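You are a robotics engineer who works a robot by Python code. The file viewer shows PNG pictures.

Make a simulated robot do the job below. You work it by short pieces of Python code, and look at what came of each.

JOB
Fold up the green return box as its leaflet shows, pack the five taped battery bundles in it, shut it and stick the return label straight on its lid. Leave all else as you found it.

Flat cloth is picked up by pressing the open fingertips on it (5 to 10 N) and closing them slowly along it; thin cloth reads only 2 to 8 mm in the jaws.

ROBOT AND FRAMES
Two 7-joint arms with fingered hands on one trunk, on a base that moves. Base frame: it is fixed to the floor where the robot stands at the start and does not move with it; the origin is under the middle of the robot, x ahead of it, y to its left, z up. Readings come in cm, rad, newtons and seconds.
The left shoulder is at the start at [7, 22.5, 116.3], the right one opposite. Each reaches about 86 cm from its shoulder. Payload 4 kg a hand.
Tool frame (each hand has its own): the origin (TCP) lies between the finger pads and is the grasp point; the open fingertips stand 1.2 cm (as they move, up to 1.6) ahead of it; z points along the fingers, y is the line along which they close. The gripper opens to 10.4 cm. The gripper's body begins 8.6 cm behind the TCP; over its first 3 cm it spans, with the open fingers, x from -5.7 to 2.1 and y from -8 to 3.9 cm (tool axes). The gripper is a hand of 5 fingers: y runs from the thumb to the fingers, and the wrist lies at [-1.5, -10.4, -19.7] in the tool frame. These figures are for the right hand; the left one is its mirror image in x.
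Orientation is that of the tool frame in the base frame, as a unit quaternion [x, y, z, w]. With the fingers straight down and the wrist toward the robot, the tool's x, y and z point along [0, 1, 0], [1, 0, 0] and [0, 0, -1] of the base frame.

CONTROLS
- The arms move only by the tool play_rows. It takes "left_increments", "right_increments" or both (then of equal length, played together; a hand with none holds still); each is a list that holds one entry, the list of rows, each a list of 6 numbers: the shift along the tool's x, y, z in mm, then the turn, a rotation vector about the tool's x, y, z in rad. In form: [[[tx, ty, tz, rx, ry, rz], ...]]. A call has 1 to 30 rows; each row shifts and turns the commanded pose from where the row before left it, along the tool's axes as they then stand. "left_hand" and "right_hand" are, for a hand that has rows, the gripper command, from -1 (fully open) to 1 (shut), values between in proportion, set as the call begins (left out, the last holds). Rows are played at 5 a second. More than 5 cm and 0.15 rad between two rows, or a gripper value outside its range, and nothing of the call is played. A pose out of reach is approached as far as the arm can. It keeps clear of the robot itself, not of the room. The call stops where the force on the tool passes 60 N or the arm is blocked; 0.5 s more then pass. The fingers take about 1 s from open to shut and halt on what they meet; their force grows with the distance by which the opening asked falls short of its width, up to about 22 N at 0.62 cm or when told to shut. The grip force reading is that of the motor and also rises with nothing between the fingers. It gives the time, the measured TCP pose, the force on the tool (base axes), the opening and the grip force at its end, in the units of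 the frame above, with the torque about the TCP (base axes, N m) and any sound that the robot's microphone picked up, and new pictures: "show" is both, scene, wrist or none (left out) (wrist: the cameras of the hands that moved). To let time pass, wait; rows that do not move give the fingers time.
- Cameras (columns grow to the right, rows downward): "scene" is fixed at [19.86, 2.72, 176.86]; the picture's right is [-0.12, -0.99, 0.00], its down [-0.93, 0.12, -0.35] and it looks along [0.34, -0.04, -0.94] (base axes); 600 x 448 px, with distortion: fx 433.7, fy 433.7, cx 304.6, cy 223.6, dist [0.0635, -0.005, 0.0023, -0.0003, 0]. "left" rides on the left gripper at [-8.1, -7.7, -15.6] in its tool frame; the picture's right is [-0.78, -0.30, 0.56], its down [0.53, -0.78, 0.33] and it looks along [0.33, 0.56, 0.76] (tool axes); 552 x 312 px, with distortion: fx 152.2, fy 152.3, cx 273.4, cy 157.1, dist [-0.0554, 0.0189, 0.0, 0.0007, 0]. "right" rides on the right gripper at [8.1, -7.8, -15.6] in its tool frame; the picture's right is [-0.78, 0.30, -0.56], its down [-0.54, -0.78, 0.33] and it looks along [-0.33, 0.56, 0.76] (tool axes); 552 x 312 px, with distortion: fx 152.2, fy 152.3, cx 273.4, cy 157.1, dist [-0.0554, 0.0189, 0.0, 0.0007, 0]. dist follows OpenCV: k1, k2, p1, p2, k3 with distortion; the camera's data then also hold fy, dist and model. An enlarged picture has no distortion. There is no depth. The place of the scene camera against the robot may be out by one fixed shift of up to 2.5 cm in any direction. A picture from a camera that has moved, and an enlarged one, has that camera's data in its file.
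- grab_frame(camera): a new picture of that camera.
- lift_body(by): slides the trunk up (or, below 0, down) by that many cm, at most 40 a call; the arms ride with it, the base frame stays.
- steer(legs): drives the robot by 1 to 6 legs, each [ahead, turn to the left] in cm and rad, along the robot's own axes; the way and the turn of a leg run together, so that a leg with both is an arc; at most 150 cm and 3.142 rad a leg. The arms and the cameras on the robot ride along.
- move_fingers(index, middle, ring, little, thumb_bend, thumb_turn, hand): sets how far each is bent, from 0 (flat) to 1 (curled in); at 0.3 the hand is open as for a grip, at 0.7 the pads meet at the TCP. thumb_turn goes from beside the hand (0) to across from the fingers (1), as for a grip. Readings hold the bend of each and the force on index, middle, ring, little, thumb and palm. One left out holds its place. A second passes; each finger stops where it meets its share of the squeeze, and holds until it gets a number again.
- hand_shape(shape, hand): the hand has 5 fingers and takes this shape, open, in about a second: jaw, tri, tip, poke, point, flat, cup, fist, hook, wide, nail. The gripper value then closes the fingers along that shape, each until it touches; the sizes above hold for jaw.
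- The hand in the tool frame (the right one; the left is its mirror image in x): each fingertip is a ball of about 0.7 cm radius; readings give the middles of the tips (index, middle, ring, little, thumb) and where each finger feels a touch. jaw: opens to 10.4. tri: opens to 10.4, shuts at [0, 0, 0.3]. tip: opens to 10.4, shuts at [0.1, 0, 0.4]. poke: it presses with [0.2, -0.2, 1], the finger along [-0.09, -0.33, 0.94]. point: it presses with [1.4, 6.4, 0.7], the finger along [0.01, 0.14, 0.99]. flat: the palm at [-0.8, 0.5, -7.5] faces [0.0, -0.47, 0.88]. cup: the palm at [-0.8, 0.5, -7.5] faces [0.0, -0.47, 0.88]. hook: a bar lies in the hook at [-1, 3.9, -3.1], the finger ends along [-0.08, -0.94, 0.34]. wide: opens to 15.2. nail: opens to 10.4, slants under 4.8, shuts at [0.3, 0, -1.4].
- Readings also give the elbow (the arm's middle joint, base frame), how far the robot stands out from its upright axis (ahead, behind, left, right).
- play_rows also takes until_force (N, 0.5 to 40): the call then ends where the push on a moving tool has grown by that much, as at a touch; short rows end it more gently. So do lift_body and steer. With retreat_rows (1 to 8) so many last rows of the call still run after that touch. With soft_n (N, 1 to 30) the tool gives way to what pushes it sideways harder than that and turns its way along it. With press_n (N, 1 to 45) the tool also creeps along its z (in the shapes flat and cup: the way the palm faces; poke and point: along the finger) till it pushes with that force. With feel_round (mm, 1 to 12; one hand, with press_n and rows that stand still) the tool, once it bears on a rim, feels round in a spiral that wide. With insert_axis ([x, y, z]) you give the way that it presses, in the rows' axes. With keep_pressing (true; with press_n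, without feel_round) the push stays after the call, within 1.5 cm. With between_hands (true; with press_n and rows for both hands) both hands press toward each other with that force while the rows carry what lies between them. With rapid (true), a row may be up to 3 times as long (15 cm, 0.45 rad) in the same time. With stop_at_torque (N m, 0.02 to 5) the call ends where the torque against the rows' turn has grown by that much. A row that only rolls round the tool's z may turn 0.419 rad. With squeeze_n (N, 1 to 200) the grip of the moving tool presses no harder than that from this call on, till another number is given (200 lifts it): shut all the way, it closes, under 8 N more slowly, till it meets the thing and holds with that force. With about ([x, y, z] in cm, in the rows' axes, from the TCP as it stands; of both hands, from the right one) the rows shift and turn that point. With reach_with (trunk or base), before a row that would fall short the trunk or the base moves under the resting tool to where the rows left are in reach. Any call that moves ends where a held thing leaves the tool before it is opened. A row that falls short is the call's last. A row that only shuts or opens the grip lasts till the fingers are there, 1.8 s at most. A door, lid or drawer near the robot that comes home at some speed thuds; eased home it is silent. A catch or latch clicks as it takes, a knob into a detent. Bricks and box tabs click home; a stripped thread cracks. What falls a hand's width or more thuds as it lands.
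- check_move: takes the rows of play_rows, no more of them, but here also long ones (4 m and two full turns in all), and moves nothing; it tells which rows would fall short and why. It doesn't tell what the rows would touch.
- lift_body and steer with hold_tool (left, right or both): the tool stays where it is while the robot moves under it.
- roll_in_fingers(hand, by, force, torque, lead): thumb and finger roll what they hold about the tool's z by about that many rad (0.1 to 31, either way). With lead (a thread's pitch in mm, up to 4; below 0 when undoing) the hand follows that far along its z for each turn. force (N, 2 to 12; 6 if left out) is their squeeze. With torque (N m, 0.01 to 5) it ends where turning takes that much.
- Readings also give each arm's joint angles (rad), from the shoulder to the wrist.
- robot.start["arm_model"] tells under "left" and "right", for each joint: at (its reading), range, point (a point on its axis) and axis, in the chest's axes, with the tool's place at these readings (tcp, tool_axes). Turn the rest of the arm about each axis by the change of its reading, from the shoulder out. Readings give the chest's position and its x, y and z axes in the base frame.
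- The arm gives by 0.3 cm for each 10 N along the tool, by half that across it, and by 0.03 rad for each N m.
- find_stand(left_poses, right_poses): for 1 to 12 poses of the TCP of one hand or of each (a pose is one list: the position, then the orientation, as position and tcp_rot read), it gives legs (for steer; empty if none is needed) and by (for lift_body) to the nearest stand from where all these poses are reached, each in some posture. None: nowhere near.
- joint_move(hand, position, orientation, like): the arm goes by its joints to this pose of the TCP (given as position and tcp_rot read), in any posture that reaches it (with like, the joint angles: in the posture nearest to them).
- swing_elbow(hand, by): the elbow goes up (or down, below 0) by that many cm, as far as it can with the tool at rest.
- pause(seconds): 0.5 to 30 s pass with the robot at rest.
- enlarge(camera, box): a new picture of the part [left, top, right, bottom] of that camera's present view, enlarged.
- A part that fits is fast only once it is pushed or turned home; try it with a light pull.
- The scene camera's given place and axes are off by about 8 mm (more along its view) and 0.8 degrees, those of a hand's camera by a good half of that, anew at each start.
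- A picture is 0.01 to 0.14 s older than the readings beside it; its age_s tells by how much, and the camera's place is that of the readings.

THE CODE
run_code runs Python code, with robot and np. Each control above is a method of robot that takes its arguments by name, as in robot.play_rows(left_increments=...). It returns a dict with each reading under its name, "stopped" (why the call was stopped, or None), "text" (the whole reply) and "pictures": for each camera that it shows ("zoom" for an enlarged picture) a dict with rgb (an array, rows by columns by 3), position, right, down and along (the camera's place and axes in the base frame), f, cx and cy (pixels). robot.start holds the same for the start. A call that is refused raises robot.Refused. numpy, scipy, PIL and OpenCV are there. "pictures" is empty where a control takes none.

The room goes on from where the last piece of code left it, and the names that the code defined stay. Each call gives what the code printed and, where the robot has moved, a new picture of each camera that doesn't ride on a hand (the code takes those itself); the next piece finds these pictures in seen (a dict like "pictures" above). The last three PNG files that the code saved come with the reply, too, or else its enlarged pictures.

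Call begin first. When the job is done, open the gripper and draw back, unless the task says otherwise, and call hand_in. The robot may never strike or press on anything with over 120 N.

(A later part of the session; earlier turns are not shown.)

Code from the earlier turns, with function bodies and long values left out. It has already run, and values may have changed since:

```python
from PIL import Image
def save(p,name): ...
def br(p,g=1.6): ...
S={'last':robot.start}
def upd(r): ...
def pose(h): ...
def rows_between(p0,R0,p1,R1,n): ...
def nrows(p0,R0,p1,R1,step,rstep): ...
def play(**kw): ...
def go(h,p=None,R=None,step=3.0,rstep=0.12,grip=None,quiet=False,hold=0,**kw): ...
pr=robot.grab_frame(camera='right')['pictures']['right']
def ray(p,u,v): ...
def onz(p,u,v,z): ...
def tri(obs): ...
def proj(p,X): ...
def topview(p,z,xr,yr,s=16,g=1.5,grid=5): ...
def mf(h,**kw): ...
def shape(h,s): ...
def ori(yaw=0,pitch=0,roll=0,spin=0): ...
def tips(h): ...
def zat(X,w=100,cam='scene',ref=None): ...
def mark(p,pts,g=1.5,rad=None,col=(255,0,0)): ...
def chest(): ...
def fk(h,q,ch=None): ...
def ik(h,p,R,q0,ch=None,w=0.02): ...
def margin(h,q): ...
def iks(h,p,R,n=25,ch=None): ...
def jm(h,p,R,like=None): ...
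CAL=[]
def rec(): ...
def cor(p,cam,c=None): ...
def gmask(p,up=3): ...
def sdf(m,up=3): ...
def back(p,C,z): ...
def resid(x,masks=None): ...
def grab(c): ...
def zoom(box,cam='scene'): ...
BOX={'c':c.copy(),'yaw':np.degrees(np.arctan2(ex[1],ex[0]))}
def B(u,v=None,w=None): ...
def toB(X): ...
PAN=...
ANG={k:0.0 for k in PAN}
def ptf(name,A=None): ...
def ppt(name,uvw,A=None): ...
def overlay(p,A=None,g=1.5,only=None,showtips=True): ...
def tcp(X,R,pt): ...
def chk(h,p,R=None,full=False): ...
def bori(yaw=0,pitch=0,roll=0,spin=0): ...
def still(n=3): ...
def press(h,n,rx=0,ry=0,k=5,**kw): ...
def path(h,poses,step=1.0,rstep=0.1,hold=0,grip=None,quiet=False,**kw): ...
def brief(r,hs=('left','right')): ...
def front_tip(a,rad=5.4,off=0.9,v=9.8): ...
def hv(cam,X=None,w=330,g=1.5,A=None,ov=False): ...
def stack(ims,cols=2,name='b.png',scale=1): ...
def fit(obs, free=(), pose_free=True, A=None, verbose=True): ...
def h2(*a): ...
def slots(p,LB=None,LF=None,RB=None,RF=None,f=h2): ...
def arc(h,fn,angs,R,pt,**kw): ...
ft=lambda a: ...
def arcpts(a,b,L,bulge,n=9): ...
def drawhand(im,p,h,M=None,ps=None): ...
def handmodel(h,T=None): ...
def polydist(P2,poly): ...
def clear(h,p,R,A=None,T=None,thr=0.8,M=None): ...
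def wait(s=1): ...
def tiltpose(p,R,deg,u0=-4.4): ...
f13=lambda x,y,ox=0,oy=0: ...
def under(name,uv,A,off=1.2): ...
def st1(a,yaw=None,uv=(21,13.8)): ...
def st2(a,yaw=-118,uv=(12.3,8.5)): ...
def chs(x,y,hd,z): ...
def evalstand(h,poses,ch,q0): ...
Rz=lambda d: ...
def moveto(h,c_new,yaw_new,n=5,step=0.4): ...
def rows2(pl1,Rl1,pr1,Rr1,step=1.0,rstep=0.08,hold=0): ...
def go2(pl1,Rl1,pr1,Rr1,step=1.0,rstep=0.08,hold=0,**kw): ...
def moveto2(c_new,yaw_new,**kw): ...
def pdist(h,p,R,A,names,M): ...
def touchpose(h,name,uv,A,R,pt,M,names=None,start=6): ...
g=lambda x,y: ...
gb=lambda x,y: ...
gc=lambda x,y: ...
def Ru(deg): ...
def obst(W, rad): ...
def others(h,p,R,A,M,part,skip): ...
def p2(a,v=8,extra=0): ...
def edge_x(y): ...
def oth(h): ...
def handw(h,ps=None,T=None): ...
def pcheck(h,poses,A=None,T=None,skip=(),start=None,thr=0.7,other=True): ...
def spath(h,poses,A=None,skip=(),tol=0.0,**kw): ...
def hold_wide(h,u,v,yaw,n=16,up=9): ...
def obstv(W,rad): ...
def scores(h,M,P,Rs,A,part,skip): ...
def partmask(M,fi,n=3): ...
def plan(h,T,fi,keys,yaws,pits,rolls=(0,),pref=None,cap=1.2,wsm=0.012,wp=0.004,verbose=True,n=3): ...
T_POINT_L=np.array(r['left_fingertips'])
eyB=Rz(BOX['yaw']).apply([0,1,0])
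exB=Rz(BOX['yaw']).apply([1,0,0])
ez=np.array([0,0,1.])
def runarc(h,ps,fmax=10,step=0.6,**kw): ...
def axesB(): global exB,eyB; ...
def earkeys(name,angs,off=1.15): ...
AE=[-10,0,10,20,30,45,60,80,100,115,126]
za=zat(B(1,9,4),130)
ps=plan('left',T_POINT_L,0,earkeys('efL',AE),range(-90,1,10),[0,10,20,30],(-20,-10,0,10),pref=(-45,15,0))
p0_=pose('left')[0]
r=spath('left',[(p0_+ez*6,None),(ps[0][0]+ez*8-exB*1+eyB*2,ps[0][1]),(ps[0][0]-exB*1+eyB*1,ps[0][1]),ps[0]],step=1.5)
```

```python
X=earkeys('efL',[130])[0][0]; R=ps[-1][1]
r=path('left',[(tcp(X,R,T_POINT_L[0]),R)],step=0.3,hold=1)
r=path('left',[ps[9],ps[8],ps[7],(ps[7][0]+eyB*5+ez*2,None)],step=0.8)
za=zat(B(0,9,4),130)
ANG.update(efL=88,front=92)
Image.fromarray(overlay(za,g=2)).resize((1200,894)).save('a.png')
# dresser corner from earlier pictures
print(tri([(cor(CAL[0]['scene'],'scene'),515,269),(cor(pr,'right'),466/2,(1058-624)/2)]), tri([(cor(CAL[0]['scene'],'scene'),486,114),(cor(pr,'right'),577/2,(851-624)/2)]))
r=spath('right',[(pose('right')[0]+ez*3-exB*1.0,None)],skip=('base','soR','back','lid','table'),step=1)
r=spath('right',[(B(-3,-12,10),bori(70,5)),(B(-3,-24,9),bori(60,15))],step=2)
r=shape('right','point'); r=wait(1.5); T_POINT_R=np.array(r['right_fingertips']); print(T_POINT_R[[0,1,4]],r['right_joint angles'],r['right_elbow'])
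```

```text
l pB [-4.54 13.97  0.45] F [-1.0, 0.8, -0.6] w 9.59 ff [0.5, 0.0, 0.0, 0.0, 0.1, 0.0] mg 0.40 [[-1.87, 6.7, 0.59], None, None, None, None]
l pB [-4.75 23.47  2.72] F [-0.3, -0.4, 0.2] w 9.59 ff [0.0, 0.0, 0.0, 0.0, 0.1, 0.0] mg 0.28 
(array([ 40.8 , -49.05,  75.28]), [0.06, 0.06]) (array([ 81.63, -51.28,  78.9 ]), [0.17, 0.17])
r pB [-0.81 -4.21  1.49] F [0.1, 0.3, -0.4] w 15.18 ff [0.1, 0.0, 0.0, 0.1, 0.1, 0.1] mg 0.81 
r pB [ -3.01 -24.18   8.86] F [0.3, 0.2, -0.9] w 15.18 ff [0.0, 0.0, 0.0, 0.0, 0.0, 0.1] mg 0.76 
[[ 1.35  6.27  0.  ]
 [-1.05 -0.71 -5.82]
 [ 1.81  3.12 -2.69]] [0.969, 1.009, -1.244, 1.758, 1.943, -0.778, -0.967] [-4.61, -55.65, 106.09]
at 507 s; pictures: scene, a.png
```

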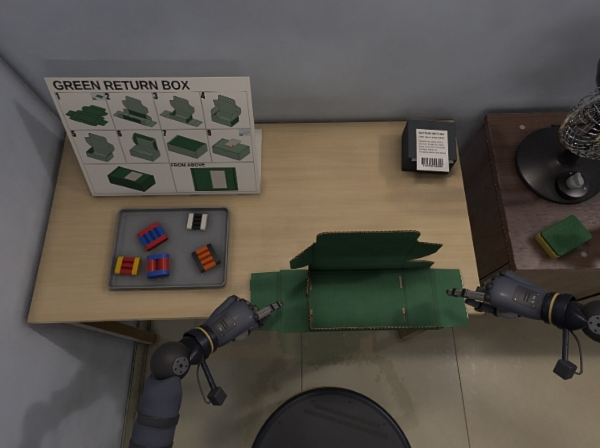

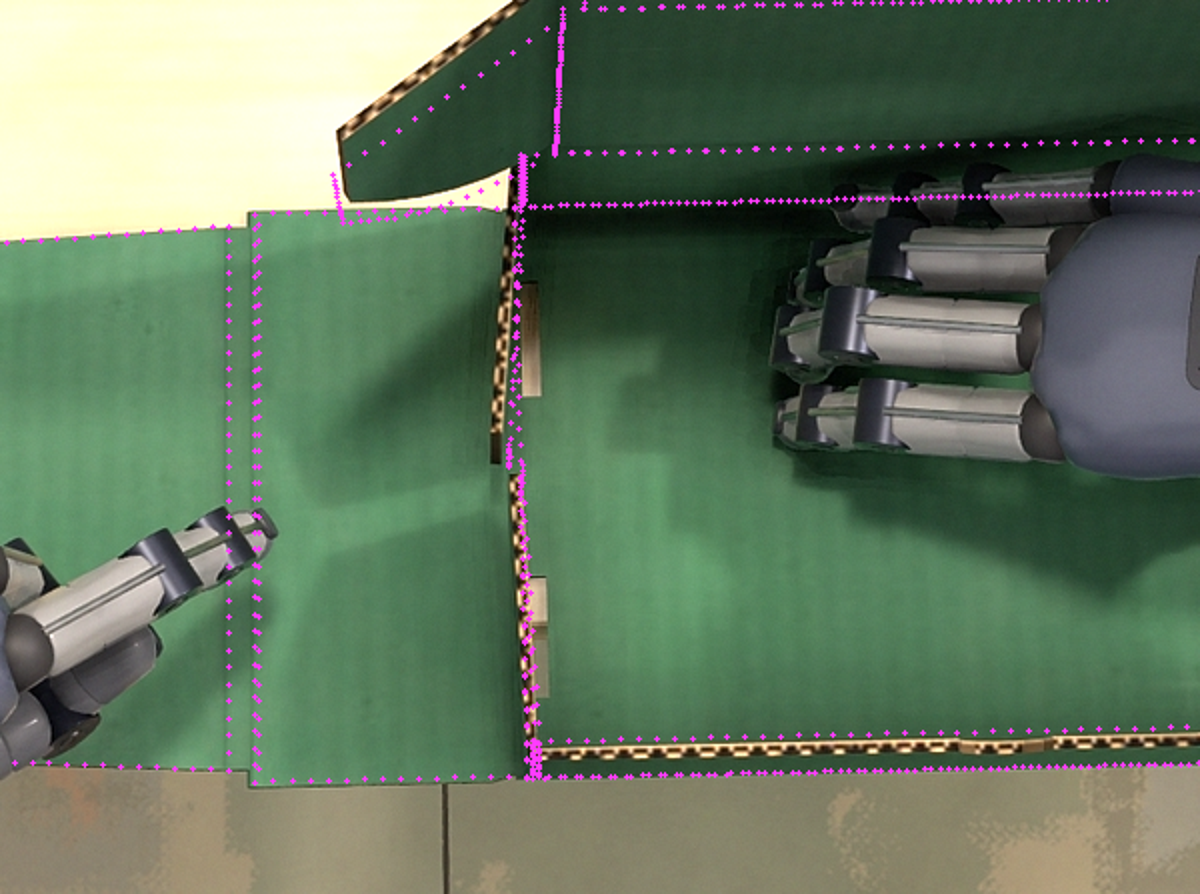

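```python
ANG.update(efL=88,front=90.5,back=93,lid=-0.5)
r=spath('left',[(pose('left')[0]+ez*7,None)],step=2)
r=shape('left','jaw'); r=play(left_increments=still(4),left_hand=-1)
def hold_jaw(h,u,v,yaw,n=15,up=9,pit=1.5,skip=()):
    Rh=bori(yaw,pit); ph=B(u,v,1.1); axesB()
    spath(h,[(ph+ez*up-exB*1.0,Rh),(ph+ez*1.5,Rh)],step=2,skip=skip)
    path(h,[(ph-ez*1.0,Rh)],step=0.4,until_force=3,quiet=True)
    return press(h,n,k=5)
r=hold_jaw('left',-0.7,2.5,-80)
print(r['left_joint angles'],r['left_elbow'])
psb=plan('right',T_POINT_R,0,earkeys('ebR',AE),range(40,111,10),[0,10,20,30],(20,10,0),pref=(70,15,10))
za=zat(B(1,0,3),240)
Image.fromarray(overlay(za,g=1.7)).resize((1200,894)).save('a.png')
```

```text
l pB [-4.77 23.33  9.8 ] F [-0.7, -0.3, -0.3] w 9.59 ff [0.0, 0.0, 0.0, 0.0, 0.0, 0.0] mg 0.12 
  clearance {'lit-dL': 0.6}
l pB [-0.56  2.65  2.5 ] F [0.9, 0.6, -0.3] w 9.76 ff [0.0, 0.1, 0.1, 0.0, 0.0, 0.1] mg 0.52 
left [37.44, -7.88, 77.31] [-1.3, 3.9, 15.5] [0.0, 8.9, 0.0, 0.1, 6.3, 0.0] None
[0.211, 0.473, -0.438, 1.963, 0.874, -1.314, -0.508] [20.28, 27.56, 88.16]
ori [(70, 0, 20), (70, 0, 20), (70, 0, 20), (70, 0, 20), (70, 0, 20), (70, 10, 10), (70, 10, 10), (70, 10, 10), (70, 20, 10), (70, 20, 10), (70, 20, 10)]
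clr [1.03 0.98 0.81 1.04 1.29 1.   1.1  1.07 1.42 1.24 1.06]
ik [0.09 0.36 0.52 0.6  0.62 0.85 0.89 0.93 0.85 0.86 0.87]
at 520 s; pictures: scene, a.png
```

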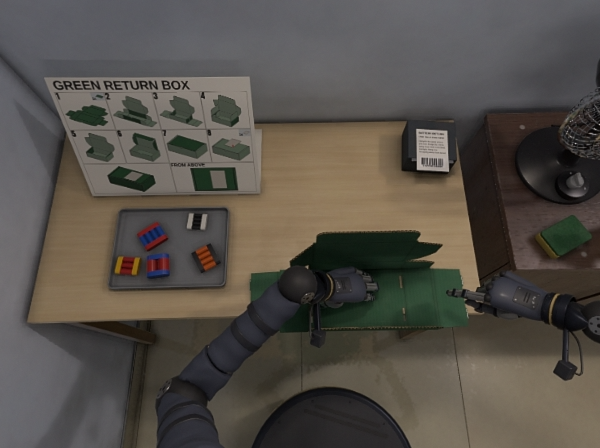

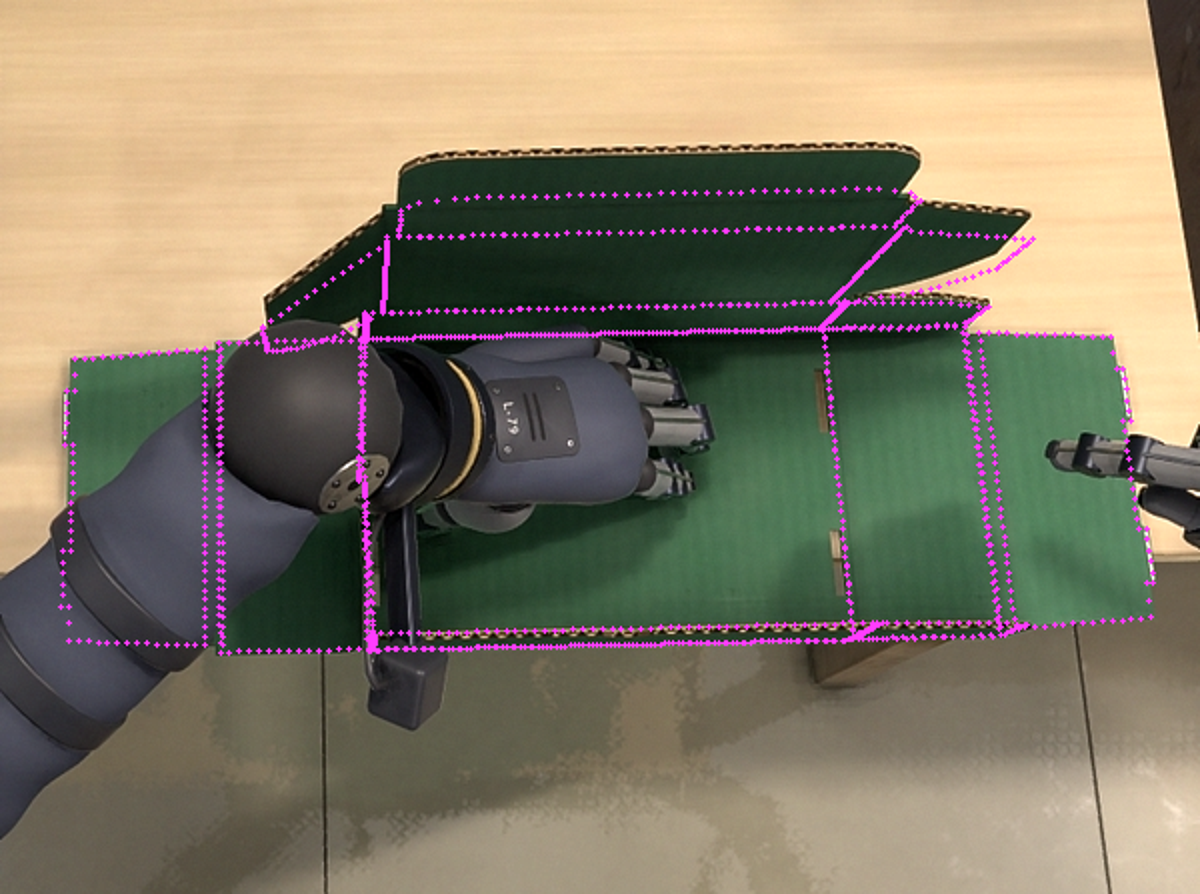

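```python
ANG.update(back=91,lid=-1)
AE=[-10,0,10,20,30,45,60,80,100,115,128]
psb=plan('right',T_POINT_R,0,earkeys('ebR',AE),range(50,66,5),[0,10,20,30],(30,20,10,0),pref=(60,15,10))
ps=psb
r=spath('right',[(ps[0][0]-eyB*5+ez*4,ps[0][1]),ps[0]],step=1.5)
ok=runarc('right',ps[1:],fmax=5,step=0.4)
i1=overlay(zat(B(2,-9,4),130),dict(ANG,ebR=128))
if ok: r=path('right',[ps[8],ps[7],(ps[7][0]-eyB*6+ez*2,None)],step=0.8)
za=zat(B(1,-9,4),130)
stack([i1,overlay(za,dict(ANG,ebR=88),g=1.8)],name='a.png',scale=1.3)
```

```text
ori [(65, 0, 20), (65, 0, 20), (60, 0, 20), (60, 0, 20), (60, 0, 20), (60, 0, 20), (60, 10, 20), (60, 10, 20), (60, 10, 20), (60, 20, 20), (60, 20, 20)]
clr [0.96 0.91 0.81 1.07 1.17 1.23 1.44 1.38 1.15 1.39 1.13]
ik [0.47 0.59 0.77 0.79 0.81 0.83 0.84 0.86 0.89 0.79 0.81]
  clearance {'table': 0.6}
r pB [  8.19 -22.67   0.78] F [0.2, 1.3, 0.0] w 0.01 ff [0.1, 0.0, 0.0, 0.0, 0.0, 0.0] mg 0.46 
0 [0.0, 0.7, -0.3] [0.0, 0.0, 0.1, 0.0, 0.0, 0.1] 
1 [-0.2, 0.5, -0.2] [0.2, 0.1, 0.0, 0.0, 0.1, 0.1] 
2 [0.9, -0.1, -1.4] [0.7, 0.0, 0.0, 0.1, 0.1, 0.0] 
3 [2.3, -1.1, -0.9] [0.9, 0.0, 0.1, 0.1, 0.0, 0.0] 
4 [1.2, -1.5, -0.5] [1.1, 0.1, 0.0, 0.0, 0.0, 0.1] 
5 [1.0, -0.4, 0.0] [0.9, 0.0, 0.1, 0.0, 0.0, 0.0] 
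6 [0.8, -1.1, -0.6] [0.8, 0.0, 0.1, 0.1, 0.0, 0.0] 
7 [0.0, -0.6, -0.6] [0.6, 0.0, 0.1, 0.0, 0.0, 0.1] 
8 [-0.1, 0.3, -2.0] [0.6, 0.1, 0.1, 0.0, 0.1, 0.0] 
9 [-1.4, -0.9, 0.8] [0.8, 0.0, 0.1, 0.1, 0.0, 0.0] 
r pB [ -0.33 -24.59   3.21] F [0.2, -0.1, 0.2] w 0.0 ff [0.0, 0.0, 0.1, 0.1, 0.0, 0.0] mg 0.78
at 546 s; pictures: scene, a.png
```

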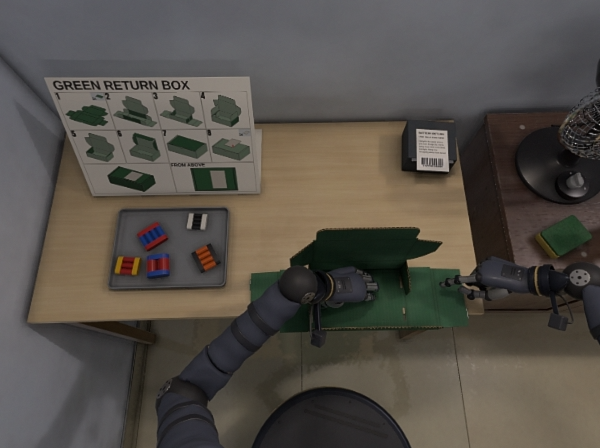

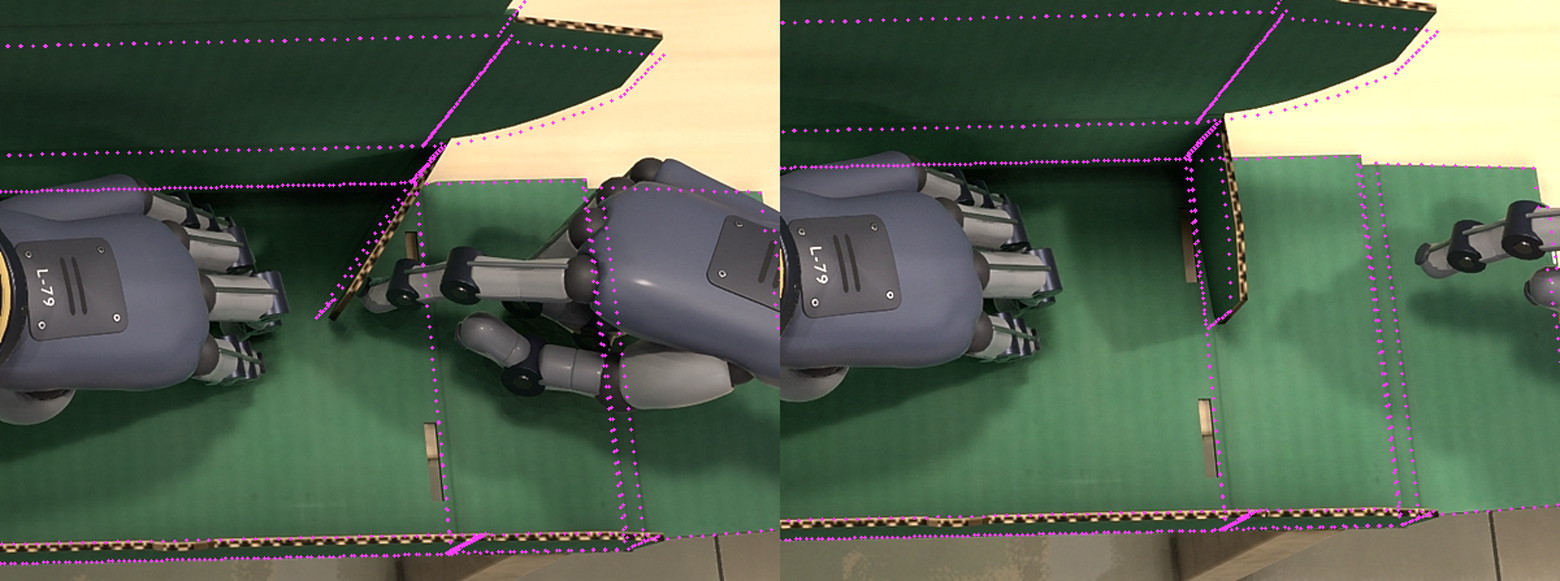

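```python
R=ps[-1][1]; X=earkeys('ebR',[132])[0][0]
r=path('right',[ps[7],ps[8],ps[9],ps[10],(tcp(X,R,T_POINT_R[0]),R)],step=0.6,hold=1)
r=path('right',[ps[8],ps[7],(ps[7][0]-eyB*6+ez*2,None)],step=0.8)
ANG.update(ebR=88)
AE[-1]=132
ps=plan('right',T_POINT_R,0,earkeys('efR',AE),range(20,81,10),[0,10,20,30],(20,10,0,-10),pref=(50,15,0))
p0_=pose('right')[0]
r=spath('right',[(p0_+ez*6,None),(ps[0][0]+ez*8-exB*1-eyB*2,ps[0][1]),(ps[0][0]-exB*1-eyB*1,ps[0][1]),ps[0]],step=1.5)
ok=runarc('right',ps[1:],fmax=5,step=0.4)
i1=overlay(zat(B(0,-9,4),130),dict(ANG,efR=130))
if ok: r=path('right',[ps[8],ps[7],(ps[7][0]-eyB*6+ez*2,None)],step=0.8)
za=zat(B(0,-9,4),130)
stack([i1,overlay(za,dict(ANG,efR=88),g=1.8)],name='a.png',scale=1.3)
```

```text
r pB [ -0.11 -13.68   0.  ] F [-1.1, -0.4, -0.7] w 0.0 ff [0.8, 0.0, 0.0, 0.0, 0.0, 0.0] mg 0.79 [[1.01, 6.91, 0.54], None, None, None, None]
r pB [ -0.32 -24.59   3.29] F [-0.4, -0.2, 0.4] w 9.62 ff [0.0, 0.0, 0.0, 0.1, 0.1, 0.0] mg 0.78 
ori [(50, 20, 0), (50, 20, 0), (50, 20, 0), (50, 20, 0), (50, 20, 0), (50, 20, 0), (50, 20, 0), (50, 20, 0), (60, 20, 10), (60, 20, 10), (60, 20, 10)]
clr [1.71 0.73 0.82 1.07 1.21 1.34 1.36 1.21 1.03 1.21 0.93]
ik [0.58 0.61 0.63 0.65 0.66 0.67 0.69 0.69 0.84 0.88 0.84]
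r pB [-12.19 -21.75  -0.86] F [-0.3, -0.1, -0.6] w 9.62 ff [0.0, 0.1, 0.0, 0.0, 0.0, 0.0] mg 0.58 
0 [-0.3, -0.4, -0.6] [0.0, 0.1, 0.0, 0.1, 0.0, 0.1] 
1 [-0.9, -0.1, 0.6] [0.6, 0.0, 0.0, 0.0, 0.0, 0.0] 
2 [-0.9, 0.1, -0.5] [0.9, 0.1, 0.0, 0.0, 0.0, 0.0] 
3 [-0.7, -0.7, -0.8] [0.8, 0.0, 0.0, 0.0, 0.1, 0.0] 
4 [0.2, -0.6, -0.7] [0.9, 0.1, 0.0, 0.1, 0.0, 0.0] 
5 [-0.8, -1.5, 0.5] [0.8, 0.0, 0.0, 0.0, 0.1, 0.0] 
6 [0.1, -1.4, -0.8] [0.8, 0.1, 0.1, 0.0, 0.1, 0.0] 
7 [0.1, -0.9, 0.3] [0.7, 0.0, 0.1, 0.0, 0.0, 0.1] 
8 [-0.6, -0.9, -1.1] [0.5, 0.0, 0.0, 0.0, 0.1, 0.1] 
9 [0.0, -0.2, 0.3] [0.7, 0.0, 0.0, 0.0, 0.1, 0.1] 
r pB [ -4.67 -24.39   2.53] F [-0.5, 0.0, -0.5] w 0.03 ff [0.0, 0.0, 0.0, 0.1, 0.0, 0.0] mg 0.74
at 583 s; pictures: scene, a.png
```

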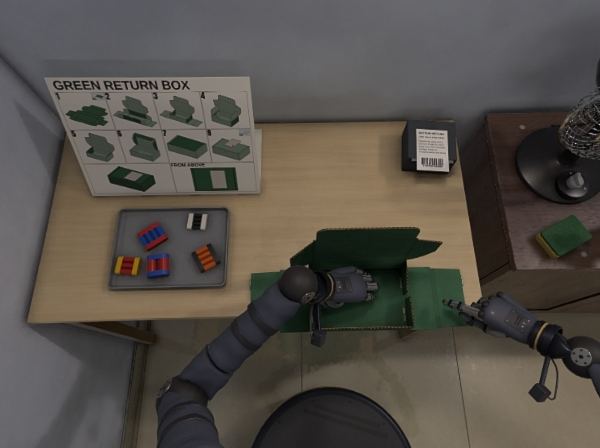

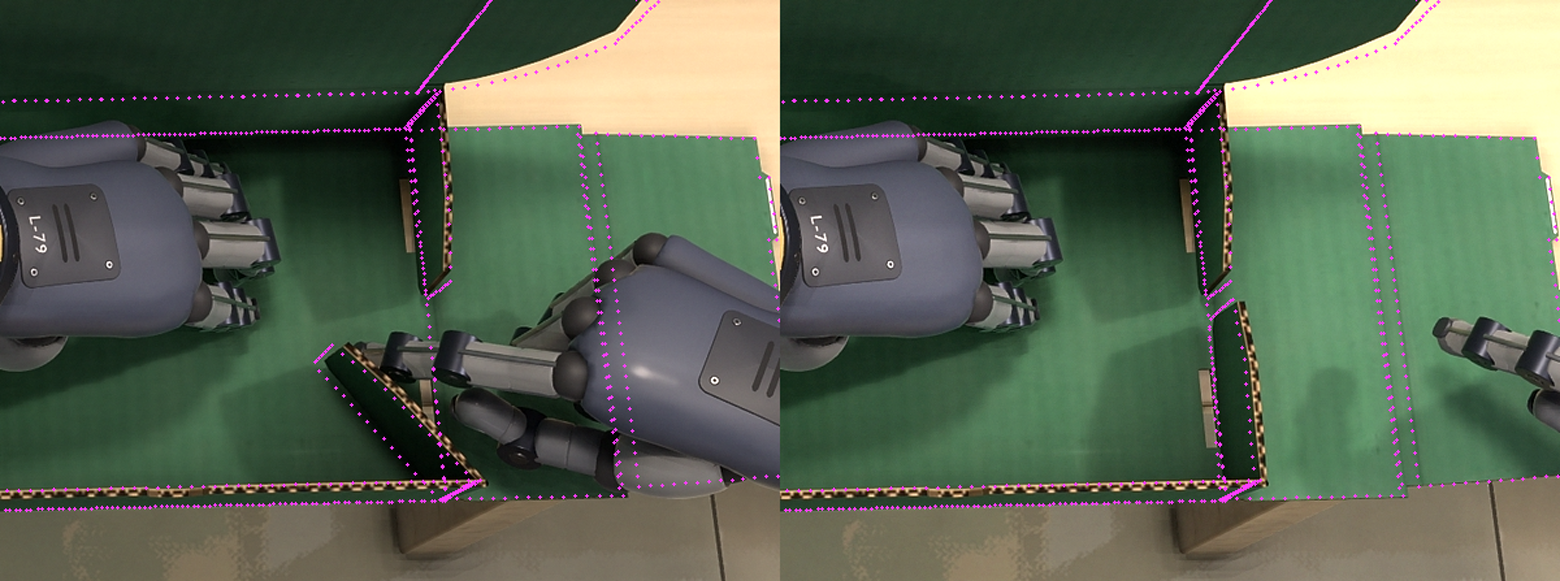

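```python
for s_,sg in (('L',1),('R',-1)):
    m_=lambda L:[(a,b*sg) for a,b in L]
    PAN['so'+s_]=('base',(0,11.15*sg),(0,sg),m_([(-7.25,11.15),(-7.25,17.8),(7.25,17.8),(7.25,11.15)]))
    PAN['sp'+s_]=('so'+s_,(0,17.8*sg),(0,sg),m_([(-6.9,17.8),(-6.9,18.5),(6.9,18.5),(6.9,17.8)]))
    PAN['si'+s_]=('sp'+s_,(0,18.5*sg),(0,sg),m_([(-6.9,18.5),(-6.55,24.75),(-5,24.75),(-5,25.05),(-2.5,25.05),(-2.5,24.75),(2.5,24.75),(2.5,25.05),(5,25.05),(5,24.75),(6.55,24.75),(6.9,18.5)]))
    for e in ('ef','eb'):
        q=PAN[e+s_]; PAN[e+s_]=(q[0],(0,10.85*sg),q[2],q[3])
ANG.update(efR=87,ebR=89,front=90,back=90,lid=-1)
r=spath('right',[(B(-12,-22,8),bori(20,15))],step=2)
r=shape('right','flat'); r=wait(1.5); T_FLAT_R=np.array(r['right_fingertips']); print(T_FLAT_R)
r=path('left',[(pose('left')[0]+ez*7.5-exB*0.8,None)],step=1.5)
Rh=bori(-82,1.5); print(pcheck('left',[(B(-1.3,10.3,8.5),Rh),(B(-1.3,10.3,1.1),Rh)],thr=1.0))
def sidekeys(s_,angs,u=-5.0,rad=5.0,off=1.1):
    sg=1 if s_=='L' else -1; keys=[]
    for a in angs:
        A=dict(ANG); A['so'+s_]=max(a,0); Ak=dict(A); Ak['so'+s_]=a
        keys.append((under('so'+s_,(u,sg*(11.15+rad)),Ak,off),A,['so'+s_,'sp'+s_]))
    return keys
AS=[-10,0,15,30,45,60,75,85,91]
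ps=plan('right',T_FLAT_R,0,sidekeys('R',AS),range(-10,61,10),[10,20,30],(-30,-15,0,15,30),pref=(10,20,0),n=6)
```

```text
r pB [-12.23 -21.92   7.94] F [0.4, -0.1, 0.0] w 0.03 ff [0.0, 0.0, 0.0, 0.1, 0.0, 0.0] mg 0.13 
[[ 1.21  9.64 -2.44]
 [-1.13 10.65 -1.92]
 [-3.28  9.72 -2.4 ]
 [-5.5   7.48 -3.62]
 [ 4.09  5.65 -4.76]]
l pB [-1.44  2.48  7.92] F [-0.7, -0.1, 0.6] w 10.09 ff [0.1, 0.1, 0.1, 0.0, 0.0, 0.0] mg 0.41 
{'mid-base': -0.0, 'thumb-soL': -0.1, 'palm-dL': 1.0, 'idx-base': 0.2, 'ring-base': 0.4, 'thumb-spL': 0.9, 'table': 0.1}
ori [(0, 30, -30), (0, 30, -15), (0, 30, 0), (0, 30, 0), (0, 30, 0), (0, 30, 0), (0, 30, 0), (0, 30, 0), (0, 30, 0)]
clr [-1.01 -0.88  0.01  0.91  1.01  1.    1.02  0.59  0.07]
ik [0.58 0.55 0.52 0.47 0.43 0.4  0.37 0.37 0.36]
at 591 s; pictures: scene
```

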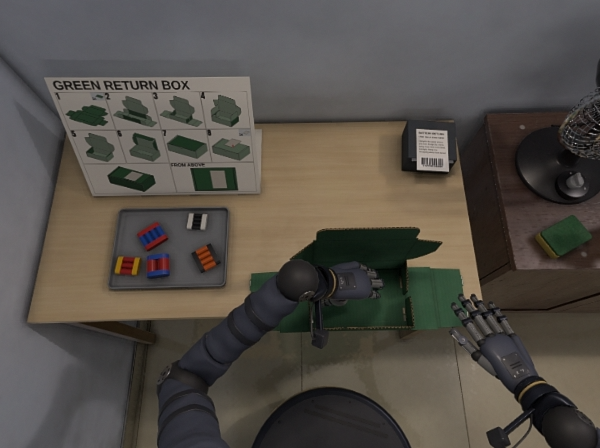

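```python
r=hold_jaw('left',-0.9,0.5,-82,n=16,up=7)
MR=handmodel('right',T_FLAT_R); MID_R=T_FLAT_R[1]
def sidepose(h,s_,a,T,M):
    sg=1 if s_=='L' else -1
    A=dict(ANG); A['so'+s_]=a
    R=bori(-sg*np.interp(a,[0,30,90],[0,5,15]),np.interp(a,[0,90],[24,22]),sg*np.interp(a,[0,30,90],[0,12,10]))
    u=np.interp(a,[0,22,45,90],[-5.9,-5.9,-4.5,-3.8])
    p,d=touchpose(h,'so'+s_,(u,sg*(11.15+5.0)),A,R,T[0],M,['so'+s_,'sp'+s_,'si'+s_],start=4)
    return p,R,d,A
ps=[]
for a in [0,10,22,35,48,60,72,83,91]:
    p,R,d,A=sidepose('right','R',a,T_FLAT_R,MR); ps.append((p,R))
    print(a,toB(p+R.apply(T_FLAT_R[:2])).ravel(),d[1],{k:v for k,v in clear('right',p,R,A,T_FLAT_R,thr=0.6).items() if k[-3:] not in('soR','spR','siR')})
print(evalstand('right',ps,chest(),S['last']['right_joint angles']))
```

```text
l pB [-0.98  0.42  2.45] F [0.2, 0.4, 0.6] w 10.07 ff [0.0, 0.0, 0.0, 0.0, 0.0, 0.1] mg 0.55 
left [37.1, -9.97, 77.13] [-0.5, 3.6, 17.6] [0.0, 8.9, 0.0, 0.0, 7.9, 0.2] None
0 [ -5.9  -16.15  -1.6   -4.77 -18.49  -1.66] idx-soR {}
10 [ -5.9  -16.35  -0.71  -4.7  -18.66  -0.61] idx-soR {}
22 [ -5.9  -16.37   0.44  -4.62 -18.61   0.72] idx-soR {}
35 [ -5.11 -16.22   1.48  -3.75 -18.4    1.88] idx-soR {}
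48 [ -4.45 -15.65   2.68  -3.01 -17.78   3.06] idx-soR {}
60 [ -4.27 -14.82   3.66  -2.75 -16.9    4.01] idx-soR {}
72 [ -4.08 -13.74   4.42  -2.49 -15.77   4.75] idx-soR {}
83 [ -3.91 -12.85   4.83  -2.26 -14.83   5.15] idx-soR {}
91 [ -3.8  -12.16   5.02  -2.11 -14.11   5.32] idx-soR {'idx-efR': 0.0}
[0.49 0.45 0.4  0.38 0.35 0.32 0.31 0.3  0.3 ]
at 596 s; pictures: scene
```

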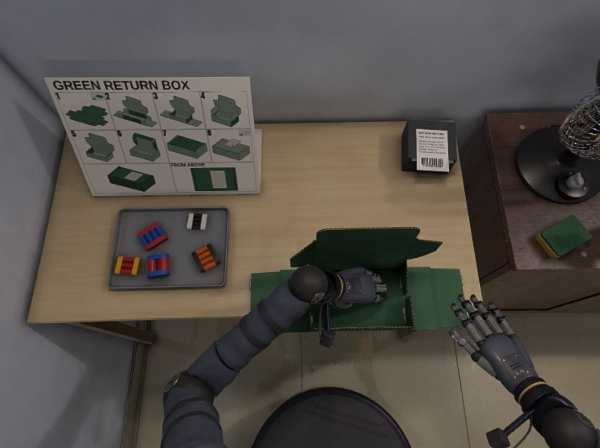

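```python
for k in range(3): ps[k]=(ps[k][0]-exB*0.3,ps[k][1])
p,R=ps[0]
r=spath('right',[(p-exB*5+ez*8,R),(p-exB*4.5-ez*0.6,R)],step=1.5)
r=path('right',[(p-ez*0.6,R)],step=0.6,until_force=4)
ok=runarc('right',ps[1:6],fmax=8,step=0.5)
brief(S['last'],('left',))
za=zat(B(0,-9,4),170)
stack([overlay(za,dict(ANG,soR=60),g=1.8),hv('right',B(-3,-13,4),260),hv('left',B(0,-11,4),150)],name='a.png',scale=1.3)
```

```text
r pB [-18.42 -17.62  -8.4 ] F [0.7, -0.4, -0.2] w 9.59 ff [0.1, 0.0, 0.1, 0.0, 0.0, 0.0] mg 0.45 
r pB [-14.1  -17.27  -8.24] F [-0.6, 0.0, -0.3] w 9.59 ff [0.1, 0.0, 0.0, 0.0, 0.1, 0.0] mg 0.50 
0 [-0.4, -0.9, -1.6] [0.6, 0.9, 0.0, 0.1, 0.1, 0.0] 
1 [-0.6, 1.6, -2.8] [0.8, 1.3, 0.0, 0.0, 0.1, 0.0] 
2 [-1.6, -0.6, -1.6] [0.3, 1.4, 0.0, 0.0, 0.0, 0.1] 
3 [-2.1, -1.7, -2.7] [2.7, 0.0, 0.0, 0.1, 0.1, 0.0] 
4 [0.9, -1.7, -1.7] [1.9, 0.1, 0.0, 0.0, 0.0, 0.0] 
l pB [-0.75  0.31  1.04] F [0.2, 1.4, 16.0] w 9.49 ff [0.1, 8.2, 0.0, 0.0, 8.0, 0.0] mg 0.58 [None, [0.79, 6.17, 1.07], None, None, [-0.28, -6.63, 0.65]]
at 612 s; pictures: scene, a.png
```

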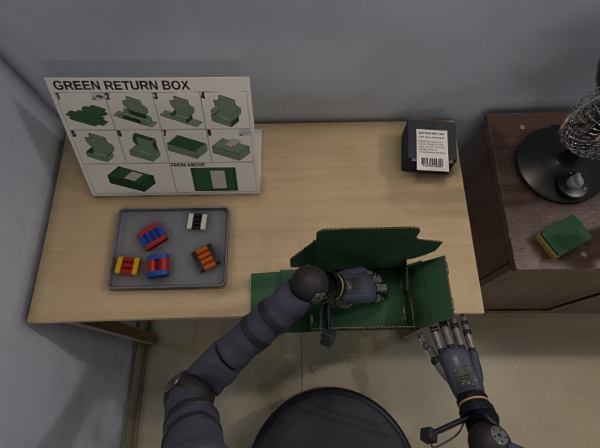

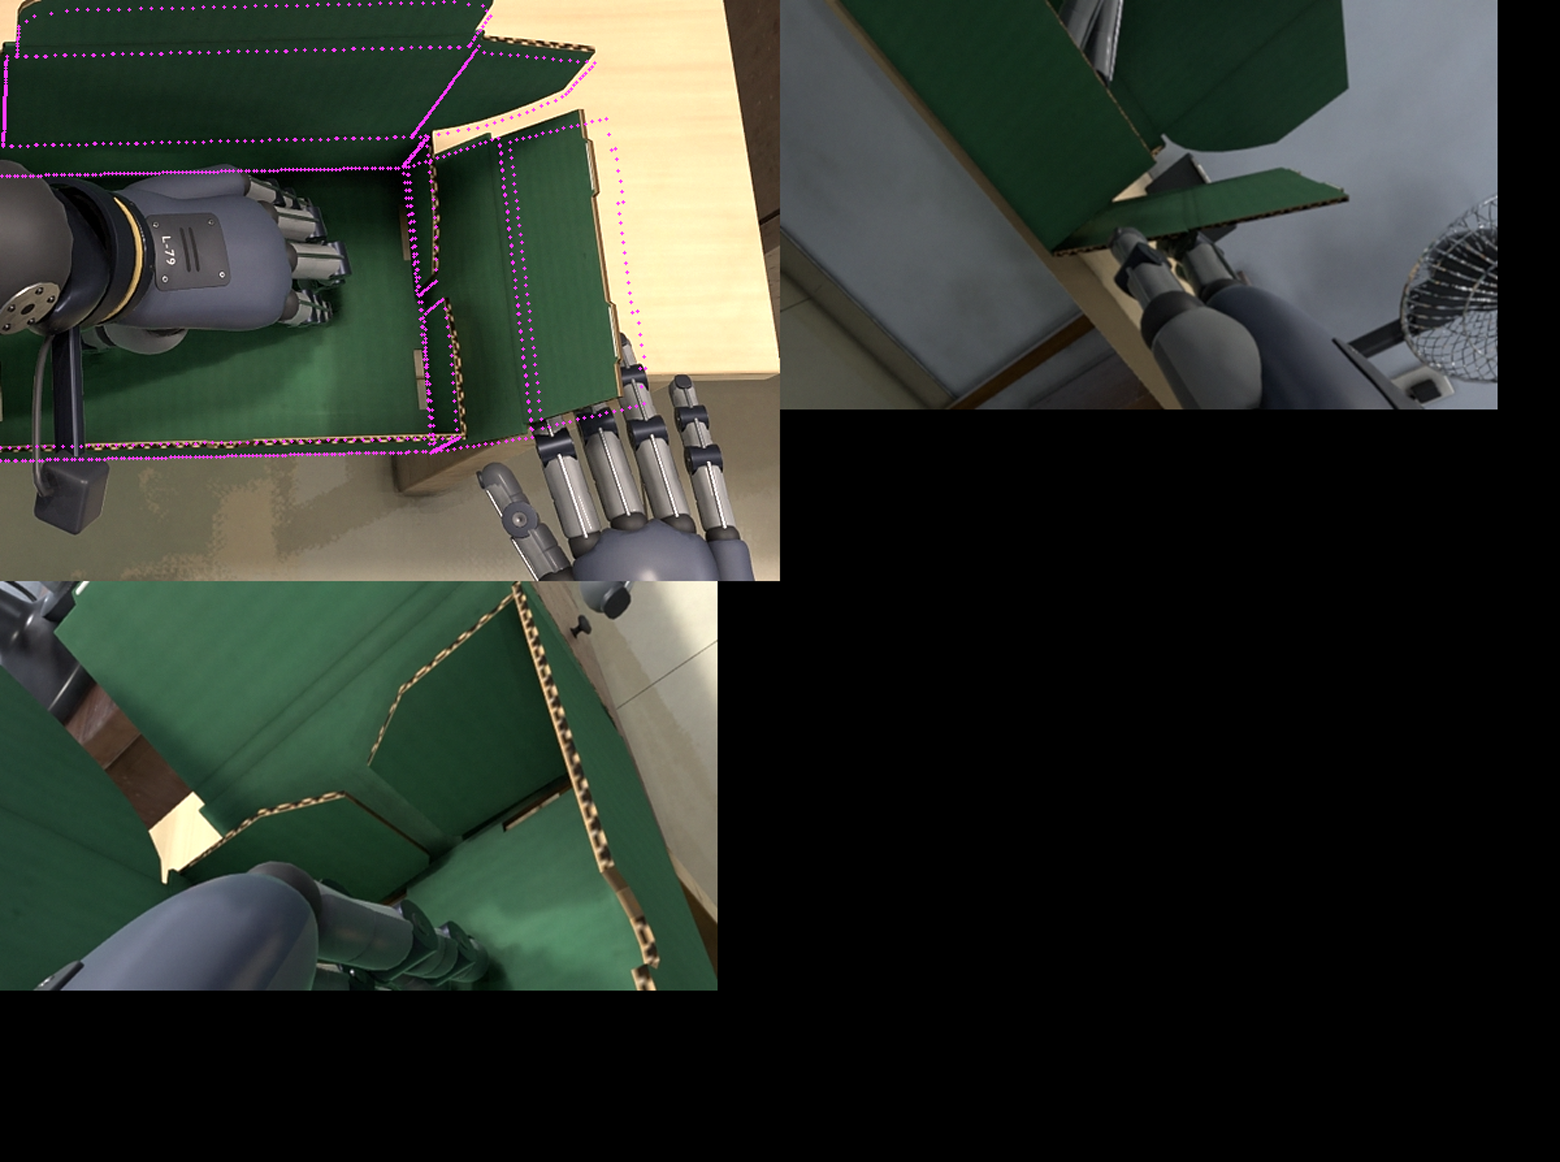

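```python
ok=runarc('right',ps[6:],fmax=7,step=0.4)
za=zat(B(0,-9,6),170)
stack([overlay(za,dict(ANG,soR=90),g=1.8),hv('right',B(-3,-11,6),260),hv('left',B(0,-11,6),190)],name='a.png',scale=1.3)
```

```text
0 [0.0, -2.8, -0.2] [1.8, 0.0, 0.0, 0.1, 0.0, 0.0] 
1 [-0.4, -1.6, -2.4] [1.7, 0.1, 0.0, 0.0, 0.0, 0.0] 
2 [-0.3, -0.5, -1.0] [1.9, 0.0, 0.1, 0.1, 0.1, 0.1]
at 619 s; pictures: scene, a.png
```

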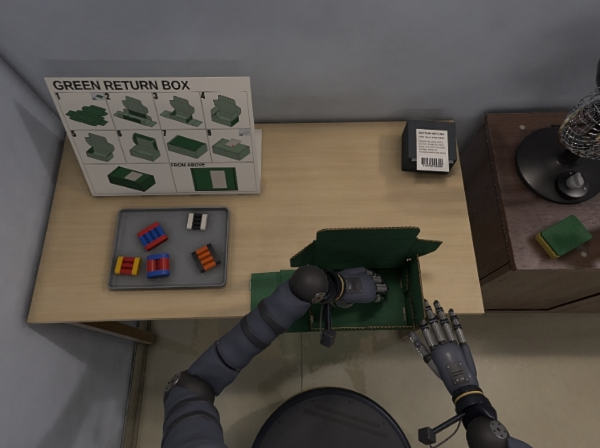

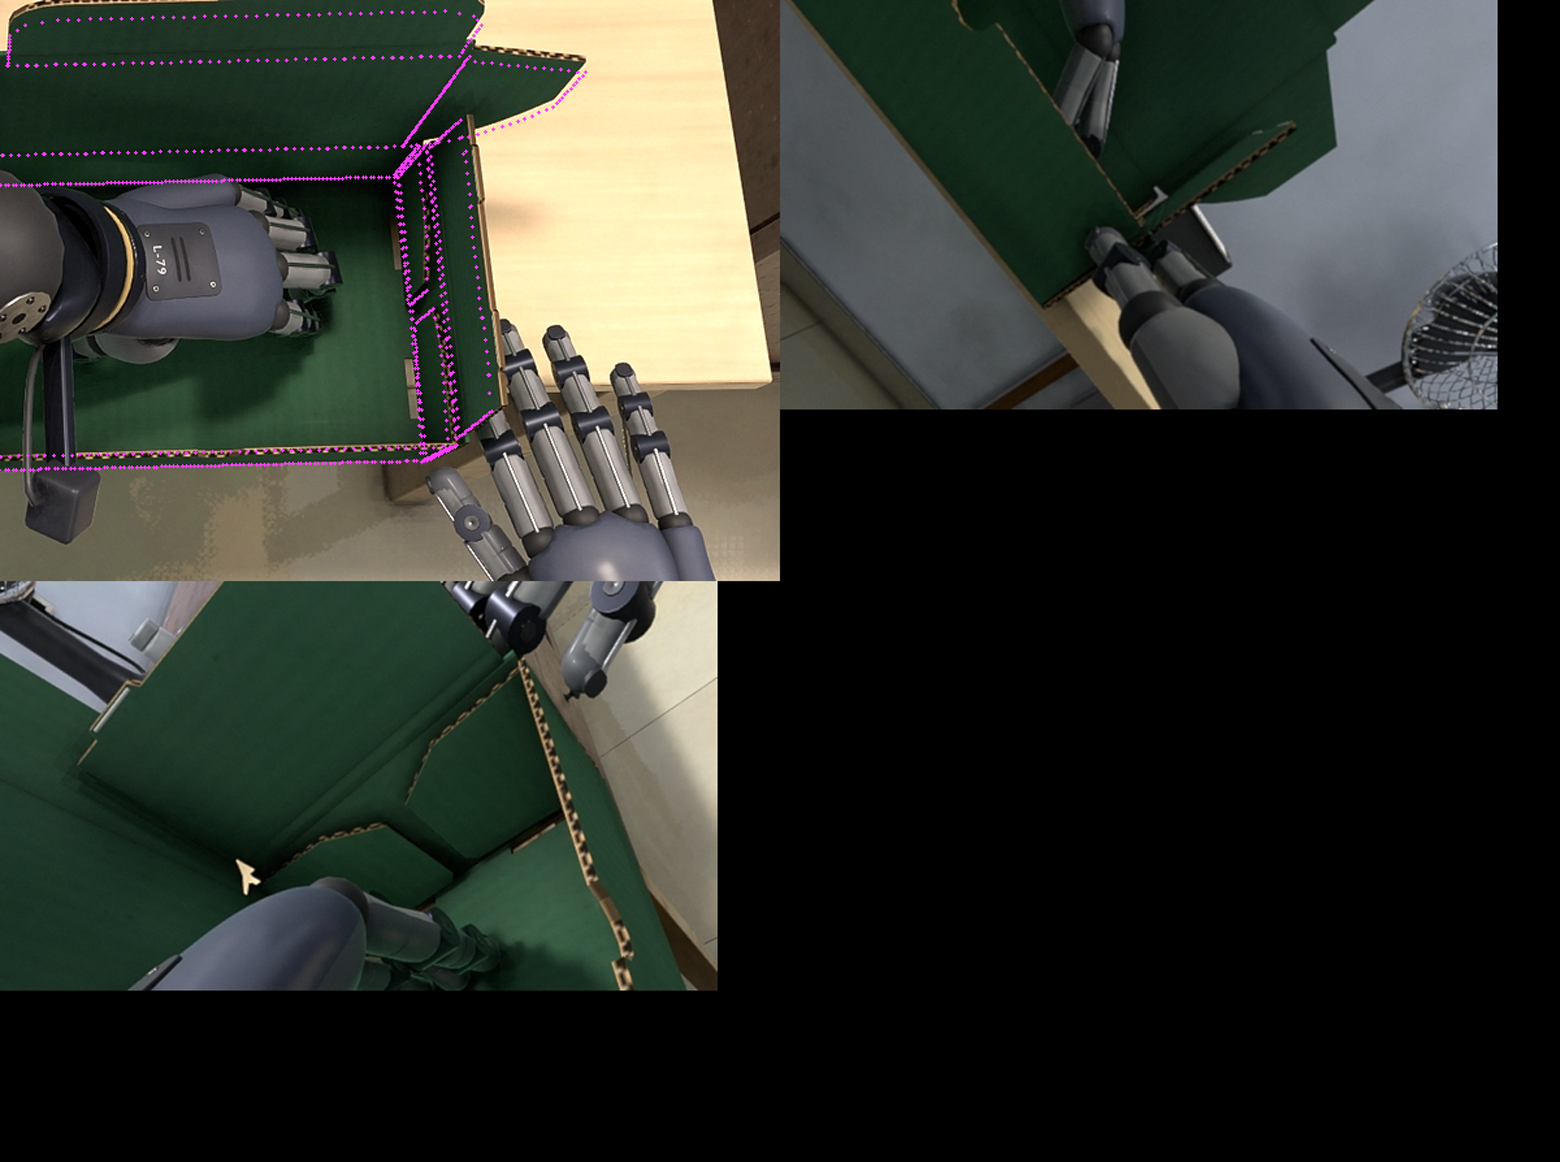

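```python
r=path('right',[ps[6],ps[5],ps[4],(ps[4][0]-eyB*3-exB*7+ez*2,None)],step=0.8)
r=shape('right','jaw'); r=play(right_increments=still(3),right_hand=-1)
ANG.update(soR=58)
r=path('left',[(pose('left')[0]+ez*7.5-exB*0.6,None)],step=1.5)
r=hold_jaw('left',-1.3,10.0,-82,n=14,up=7.5)
def TJ(o,h='right'):
    T=np.array([[0.6,0.7+o/2,0.35],[-1.1,0.7+o/2,0.4],[-2.75,0.8+o/2,0],[-4.25,1+o*0.45,-1.2-0.067*o],[0,-0.8-o/2,0.25]])
    if h=='left': T[:,0]*=-1
    return T
def gval(o): return float(np.clip(1-2*o/10.4,-1,1))
def rollkeys(h,s_,KS,u0=-0.5,yaw=88):
    sg=1 if s_=='L' else -1; out=[]
    for a,phi,pit,d,off in KS:
        A=dict(ANG); A['so'+s_]=a; A['sp'+s_]=min(90,0.55*phi); A['si'+s_]=phi-A['sp'+s_]
        X=under('si'+s_,(u0,sg*(18.5+d)),A,off); R=bori(-sg*yaw,pit)
        s_tip=abs(toB(X)[1]); o=10.4
        # opening so that the thumb tip is at most at the wall's outer face
        o=float(np.clip((12.35-s_tip)/np.cos(np.radians(pit))-1.5,0,10.4)) if phi>=85 else float(np.interp(phi,[35,85],[10.4,7.5]))
        T=TJ(o,h); p=tcp(X,R,T[1]); out.append((p,R,o,A,T))
    return out
KS=[(58,0,45,4.3,2.0),(74,10,45,4.3,1.1),(89,35,42,4.4,1.1),(90,55,34,4.5,1.1),(90,75,25,4.6,1.1),(90,92,16,4.7,1.1),(90,110,9,4.7,1.05),(90,128,4,4.7,1.0),(90,145,2,4.7,0.95),(90,160,2,4.6,0.95),(90,172,2,4.5,0.95)]
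RK=rollkeys('right','R',KS)
Wl,rl=handw('left')
for p,R,o,A,T in RK:
    W,rr=handw('right',(p,R),T)
    print(round(A['spR']+A['siR']),round(o,1),'tip',toB(p+R.apply(T[1]))[1:],'th',toB(p+R.apply(T[4]))[1:],{k:v for k,v in clear('right',p,R,A,T,thr=0.4).items()},'L',round((np.linalg.norm(W[:,None]-Wl,axis=2)-rr[:,None]-rl).min(),1),round(obstv(W,rr).min(),1))
print(evalstand('right',[x[:2] for x in RK],chest(),S['last']['right_joint angles']))
za=zat(B(0,-9,6),170)
stack([overlay(za,g=1.8),overlay(zat(B(-3,-11,6),260,'right'))],name='a.png',scale=1.3)
```

```text
r pB [-19.08 -22.01  -0.84] F [-0.2, 0.1, 0.6] w 0.0 ff [0.0, 0.0, 0.0, 0.0, 0.0, 0.0] mg 0.19 
l pB [-1.29  0.61  7.75] F [0.0, 0.2, -0.2] w 10.31 ff [0.0, 0.0, 0.0, 0.0, 0.0, 0.0] mg 0.45 
l pB [-1.41  9.83  2.38] F [0.0, 0.8, -0.4] w 10.31 ff [0.0, 0.0, 0.0, 0.0, 0.0, 0.0] mg 0.46 
left [37.37, -0.45, 77.26] [-0.9, 4.8, 15.5] [0.0, 8.2, 0.0, 0.0, 7.3, 0.0] None
0 10.4 tip [-19.02   8.82] th [-27.5    0.51] {'thumb-table': -0.2} L 21.4 -3.1
10 10.4 tip [-14.65  11.24] th [-23.13   2.93] {'idx-siR': -0.1, 'mid-siR': -0.0, 'ring-siR': 0.2} L 17.8 -1.7
35 10.4 tip [-9.5  11.58] th [-18.4    3.73] {'idx-siR': -0.0, 'mid-siR': -0.0, 'ring-siR': 0.4} L 13.1 2.8
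55 9.2 tip [-7.74 10.74] th [-16.69   4.86] {'idx-siR': -0.0, 'mid-siR': -0.0} L 11.2 4.6
75 8.1 tip [-6.53  9.43] th [-15.23   5.52] {'idx-siR': 0.0, 'mid-siR': -0.0} L 9.6 5.2
92 5.2 tip [-5.87  8.03] th [-12.35   6.32] {'thumb-soR': 0.1, 'thumb-spR': 0.2, 'idx-siR': 0.0, 'mid-siR': -0.0, 'ring-siR': 0.4} L 8.0 6.0
110 5.2 tip [-5.77  6.37] th [-12.33   5.48] {'thumb-efR': 0.1, 'thumb-soR': 0.1, 'idx-siR': -0.0, 'mid-siR': -0.1, 'ring-siR': 0.3} L 7.0 5.2
128 4.7 tip [-6.17  4.78] th [-12.32   4.5 ] {'thumb-efR': 0.1, 'thumb-soR': 0.0, 'idx-siR': -0.0, 'mid-siR': -0.1, 'ring-siR': 0.2} L 6.6 4.2
145 3.9 tip [-6.99  3.47] th [-12.31   3.43] {'thumb-efR': 0.1, 'thumb-soR': 0.0, 'idx-siR': -0.1, 'mid-siR': -0.2, 'ring-siR': 0.1} L 6.7 3.2
160 2.9 tip [-7.98  2.68] th [-12.31   2.67] {'thumb-efR': 0.1, 'thumb-soR': 0.0, 'idx-siR': -0.1, 'mid-siR': -0.2, 'ring-siR': -0.0} L 7.4 2.4
172 2.0 tip [-8.88  2.33] th [-12.31   2.35] {'thumb-efR': 0.1, 'thumb-soR': 0.0, 'idx-siR': -0.1, 'mid-siR': -0.2, 'ring-siR': -0.1, 'lit-siR': 0.1} L 8.0 2.0
[0.46 0.61 0.78 0.9  0.99 0.96 0.94 0.88 0.87 0.89 0.91]
at 638 s; pictures: scene, a.png
```

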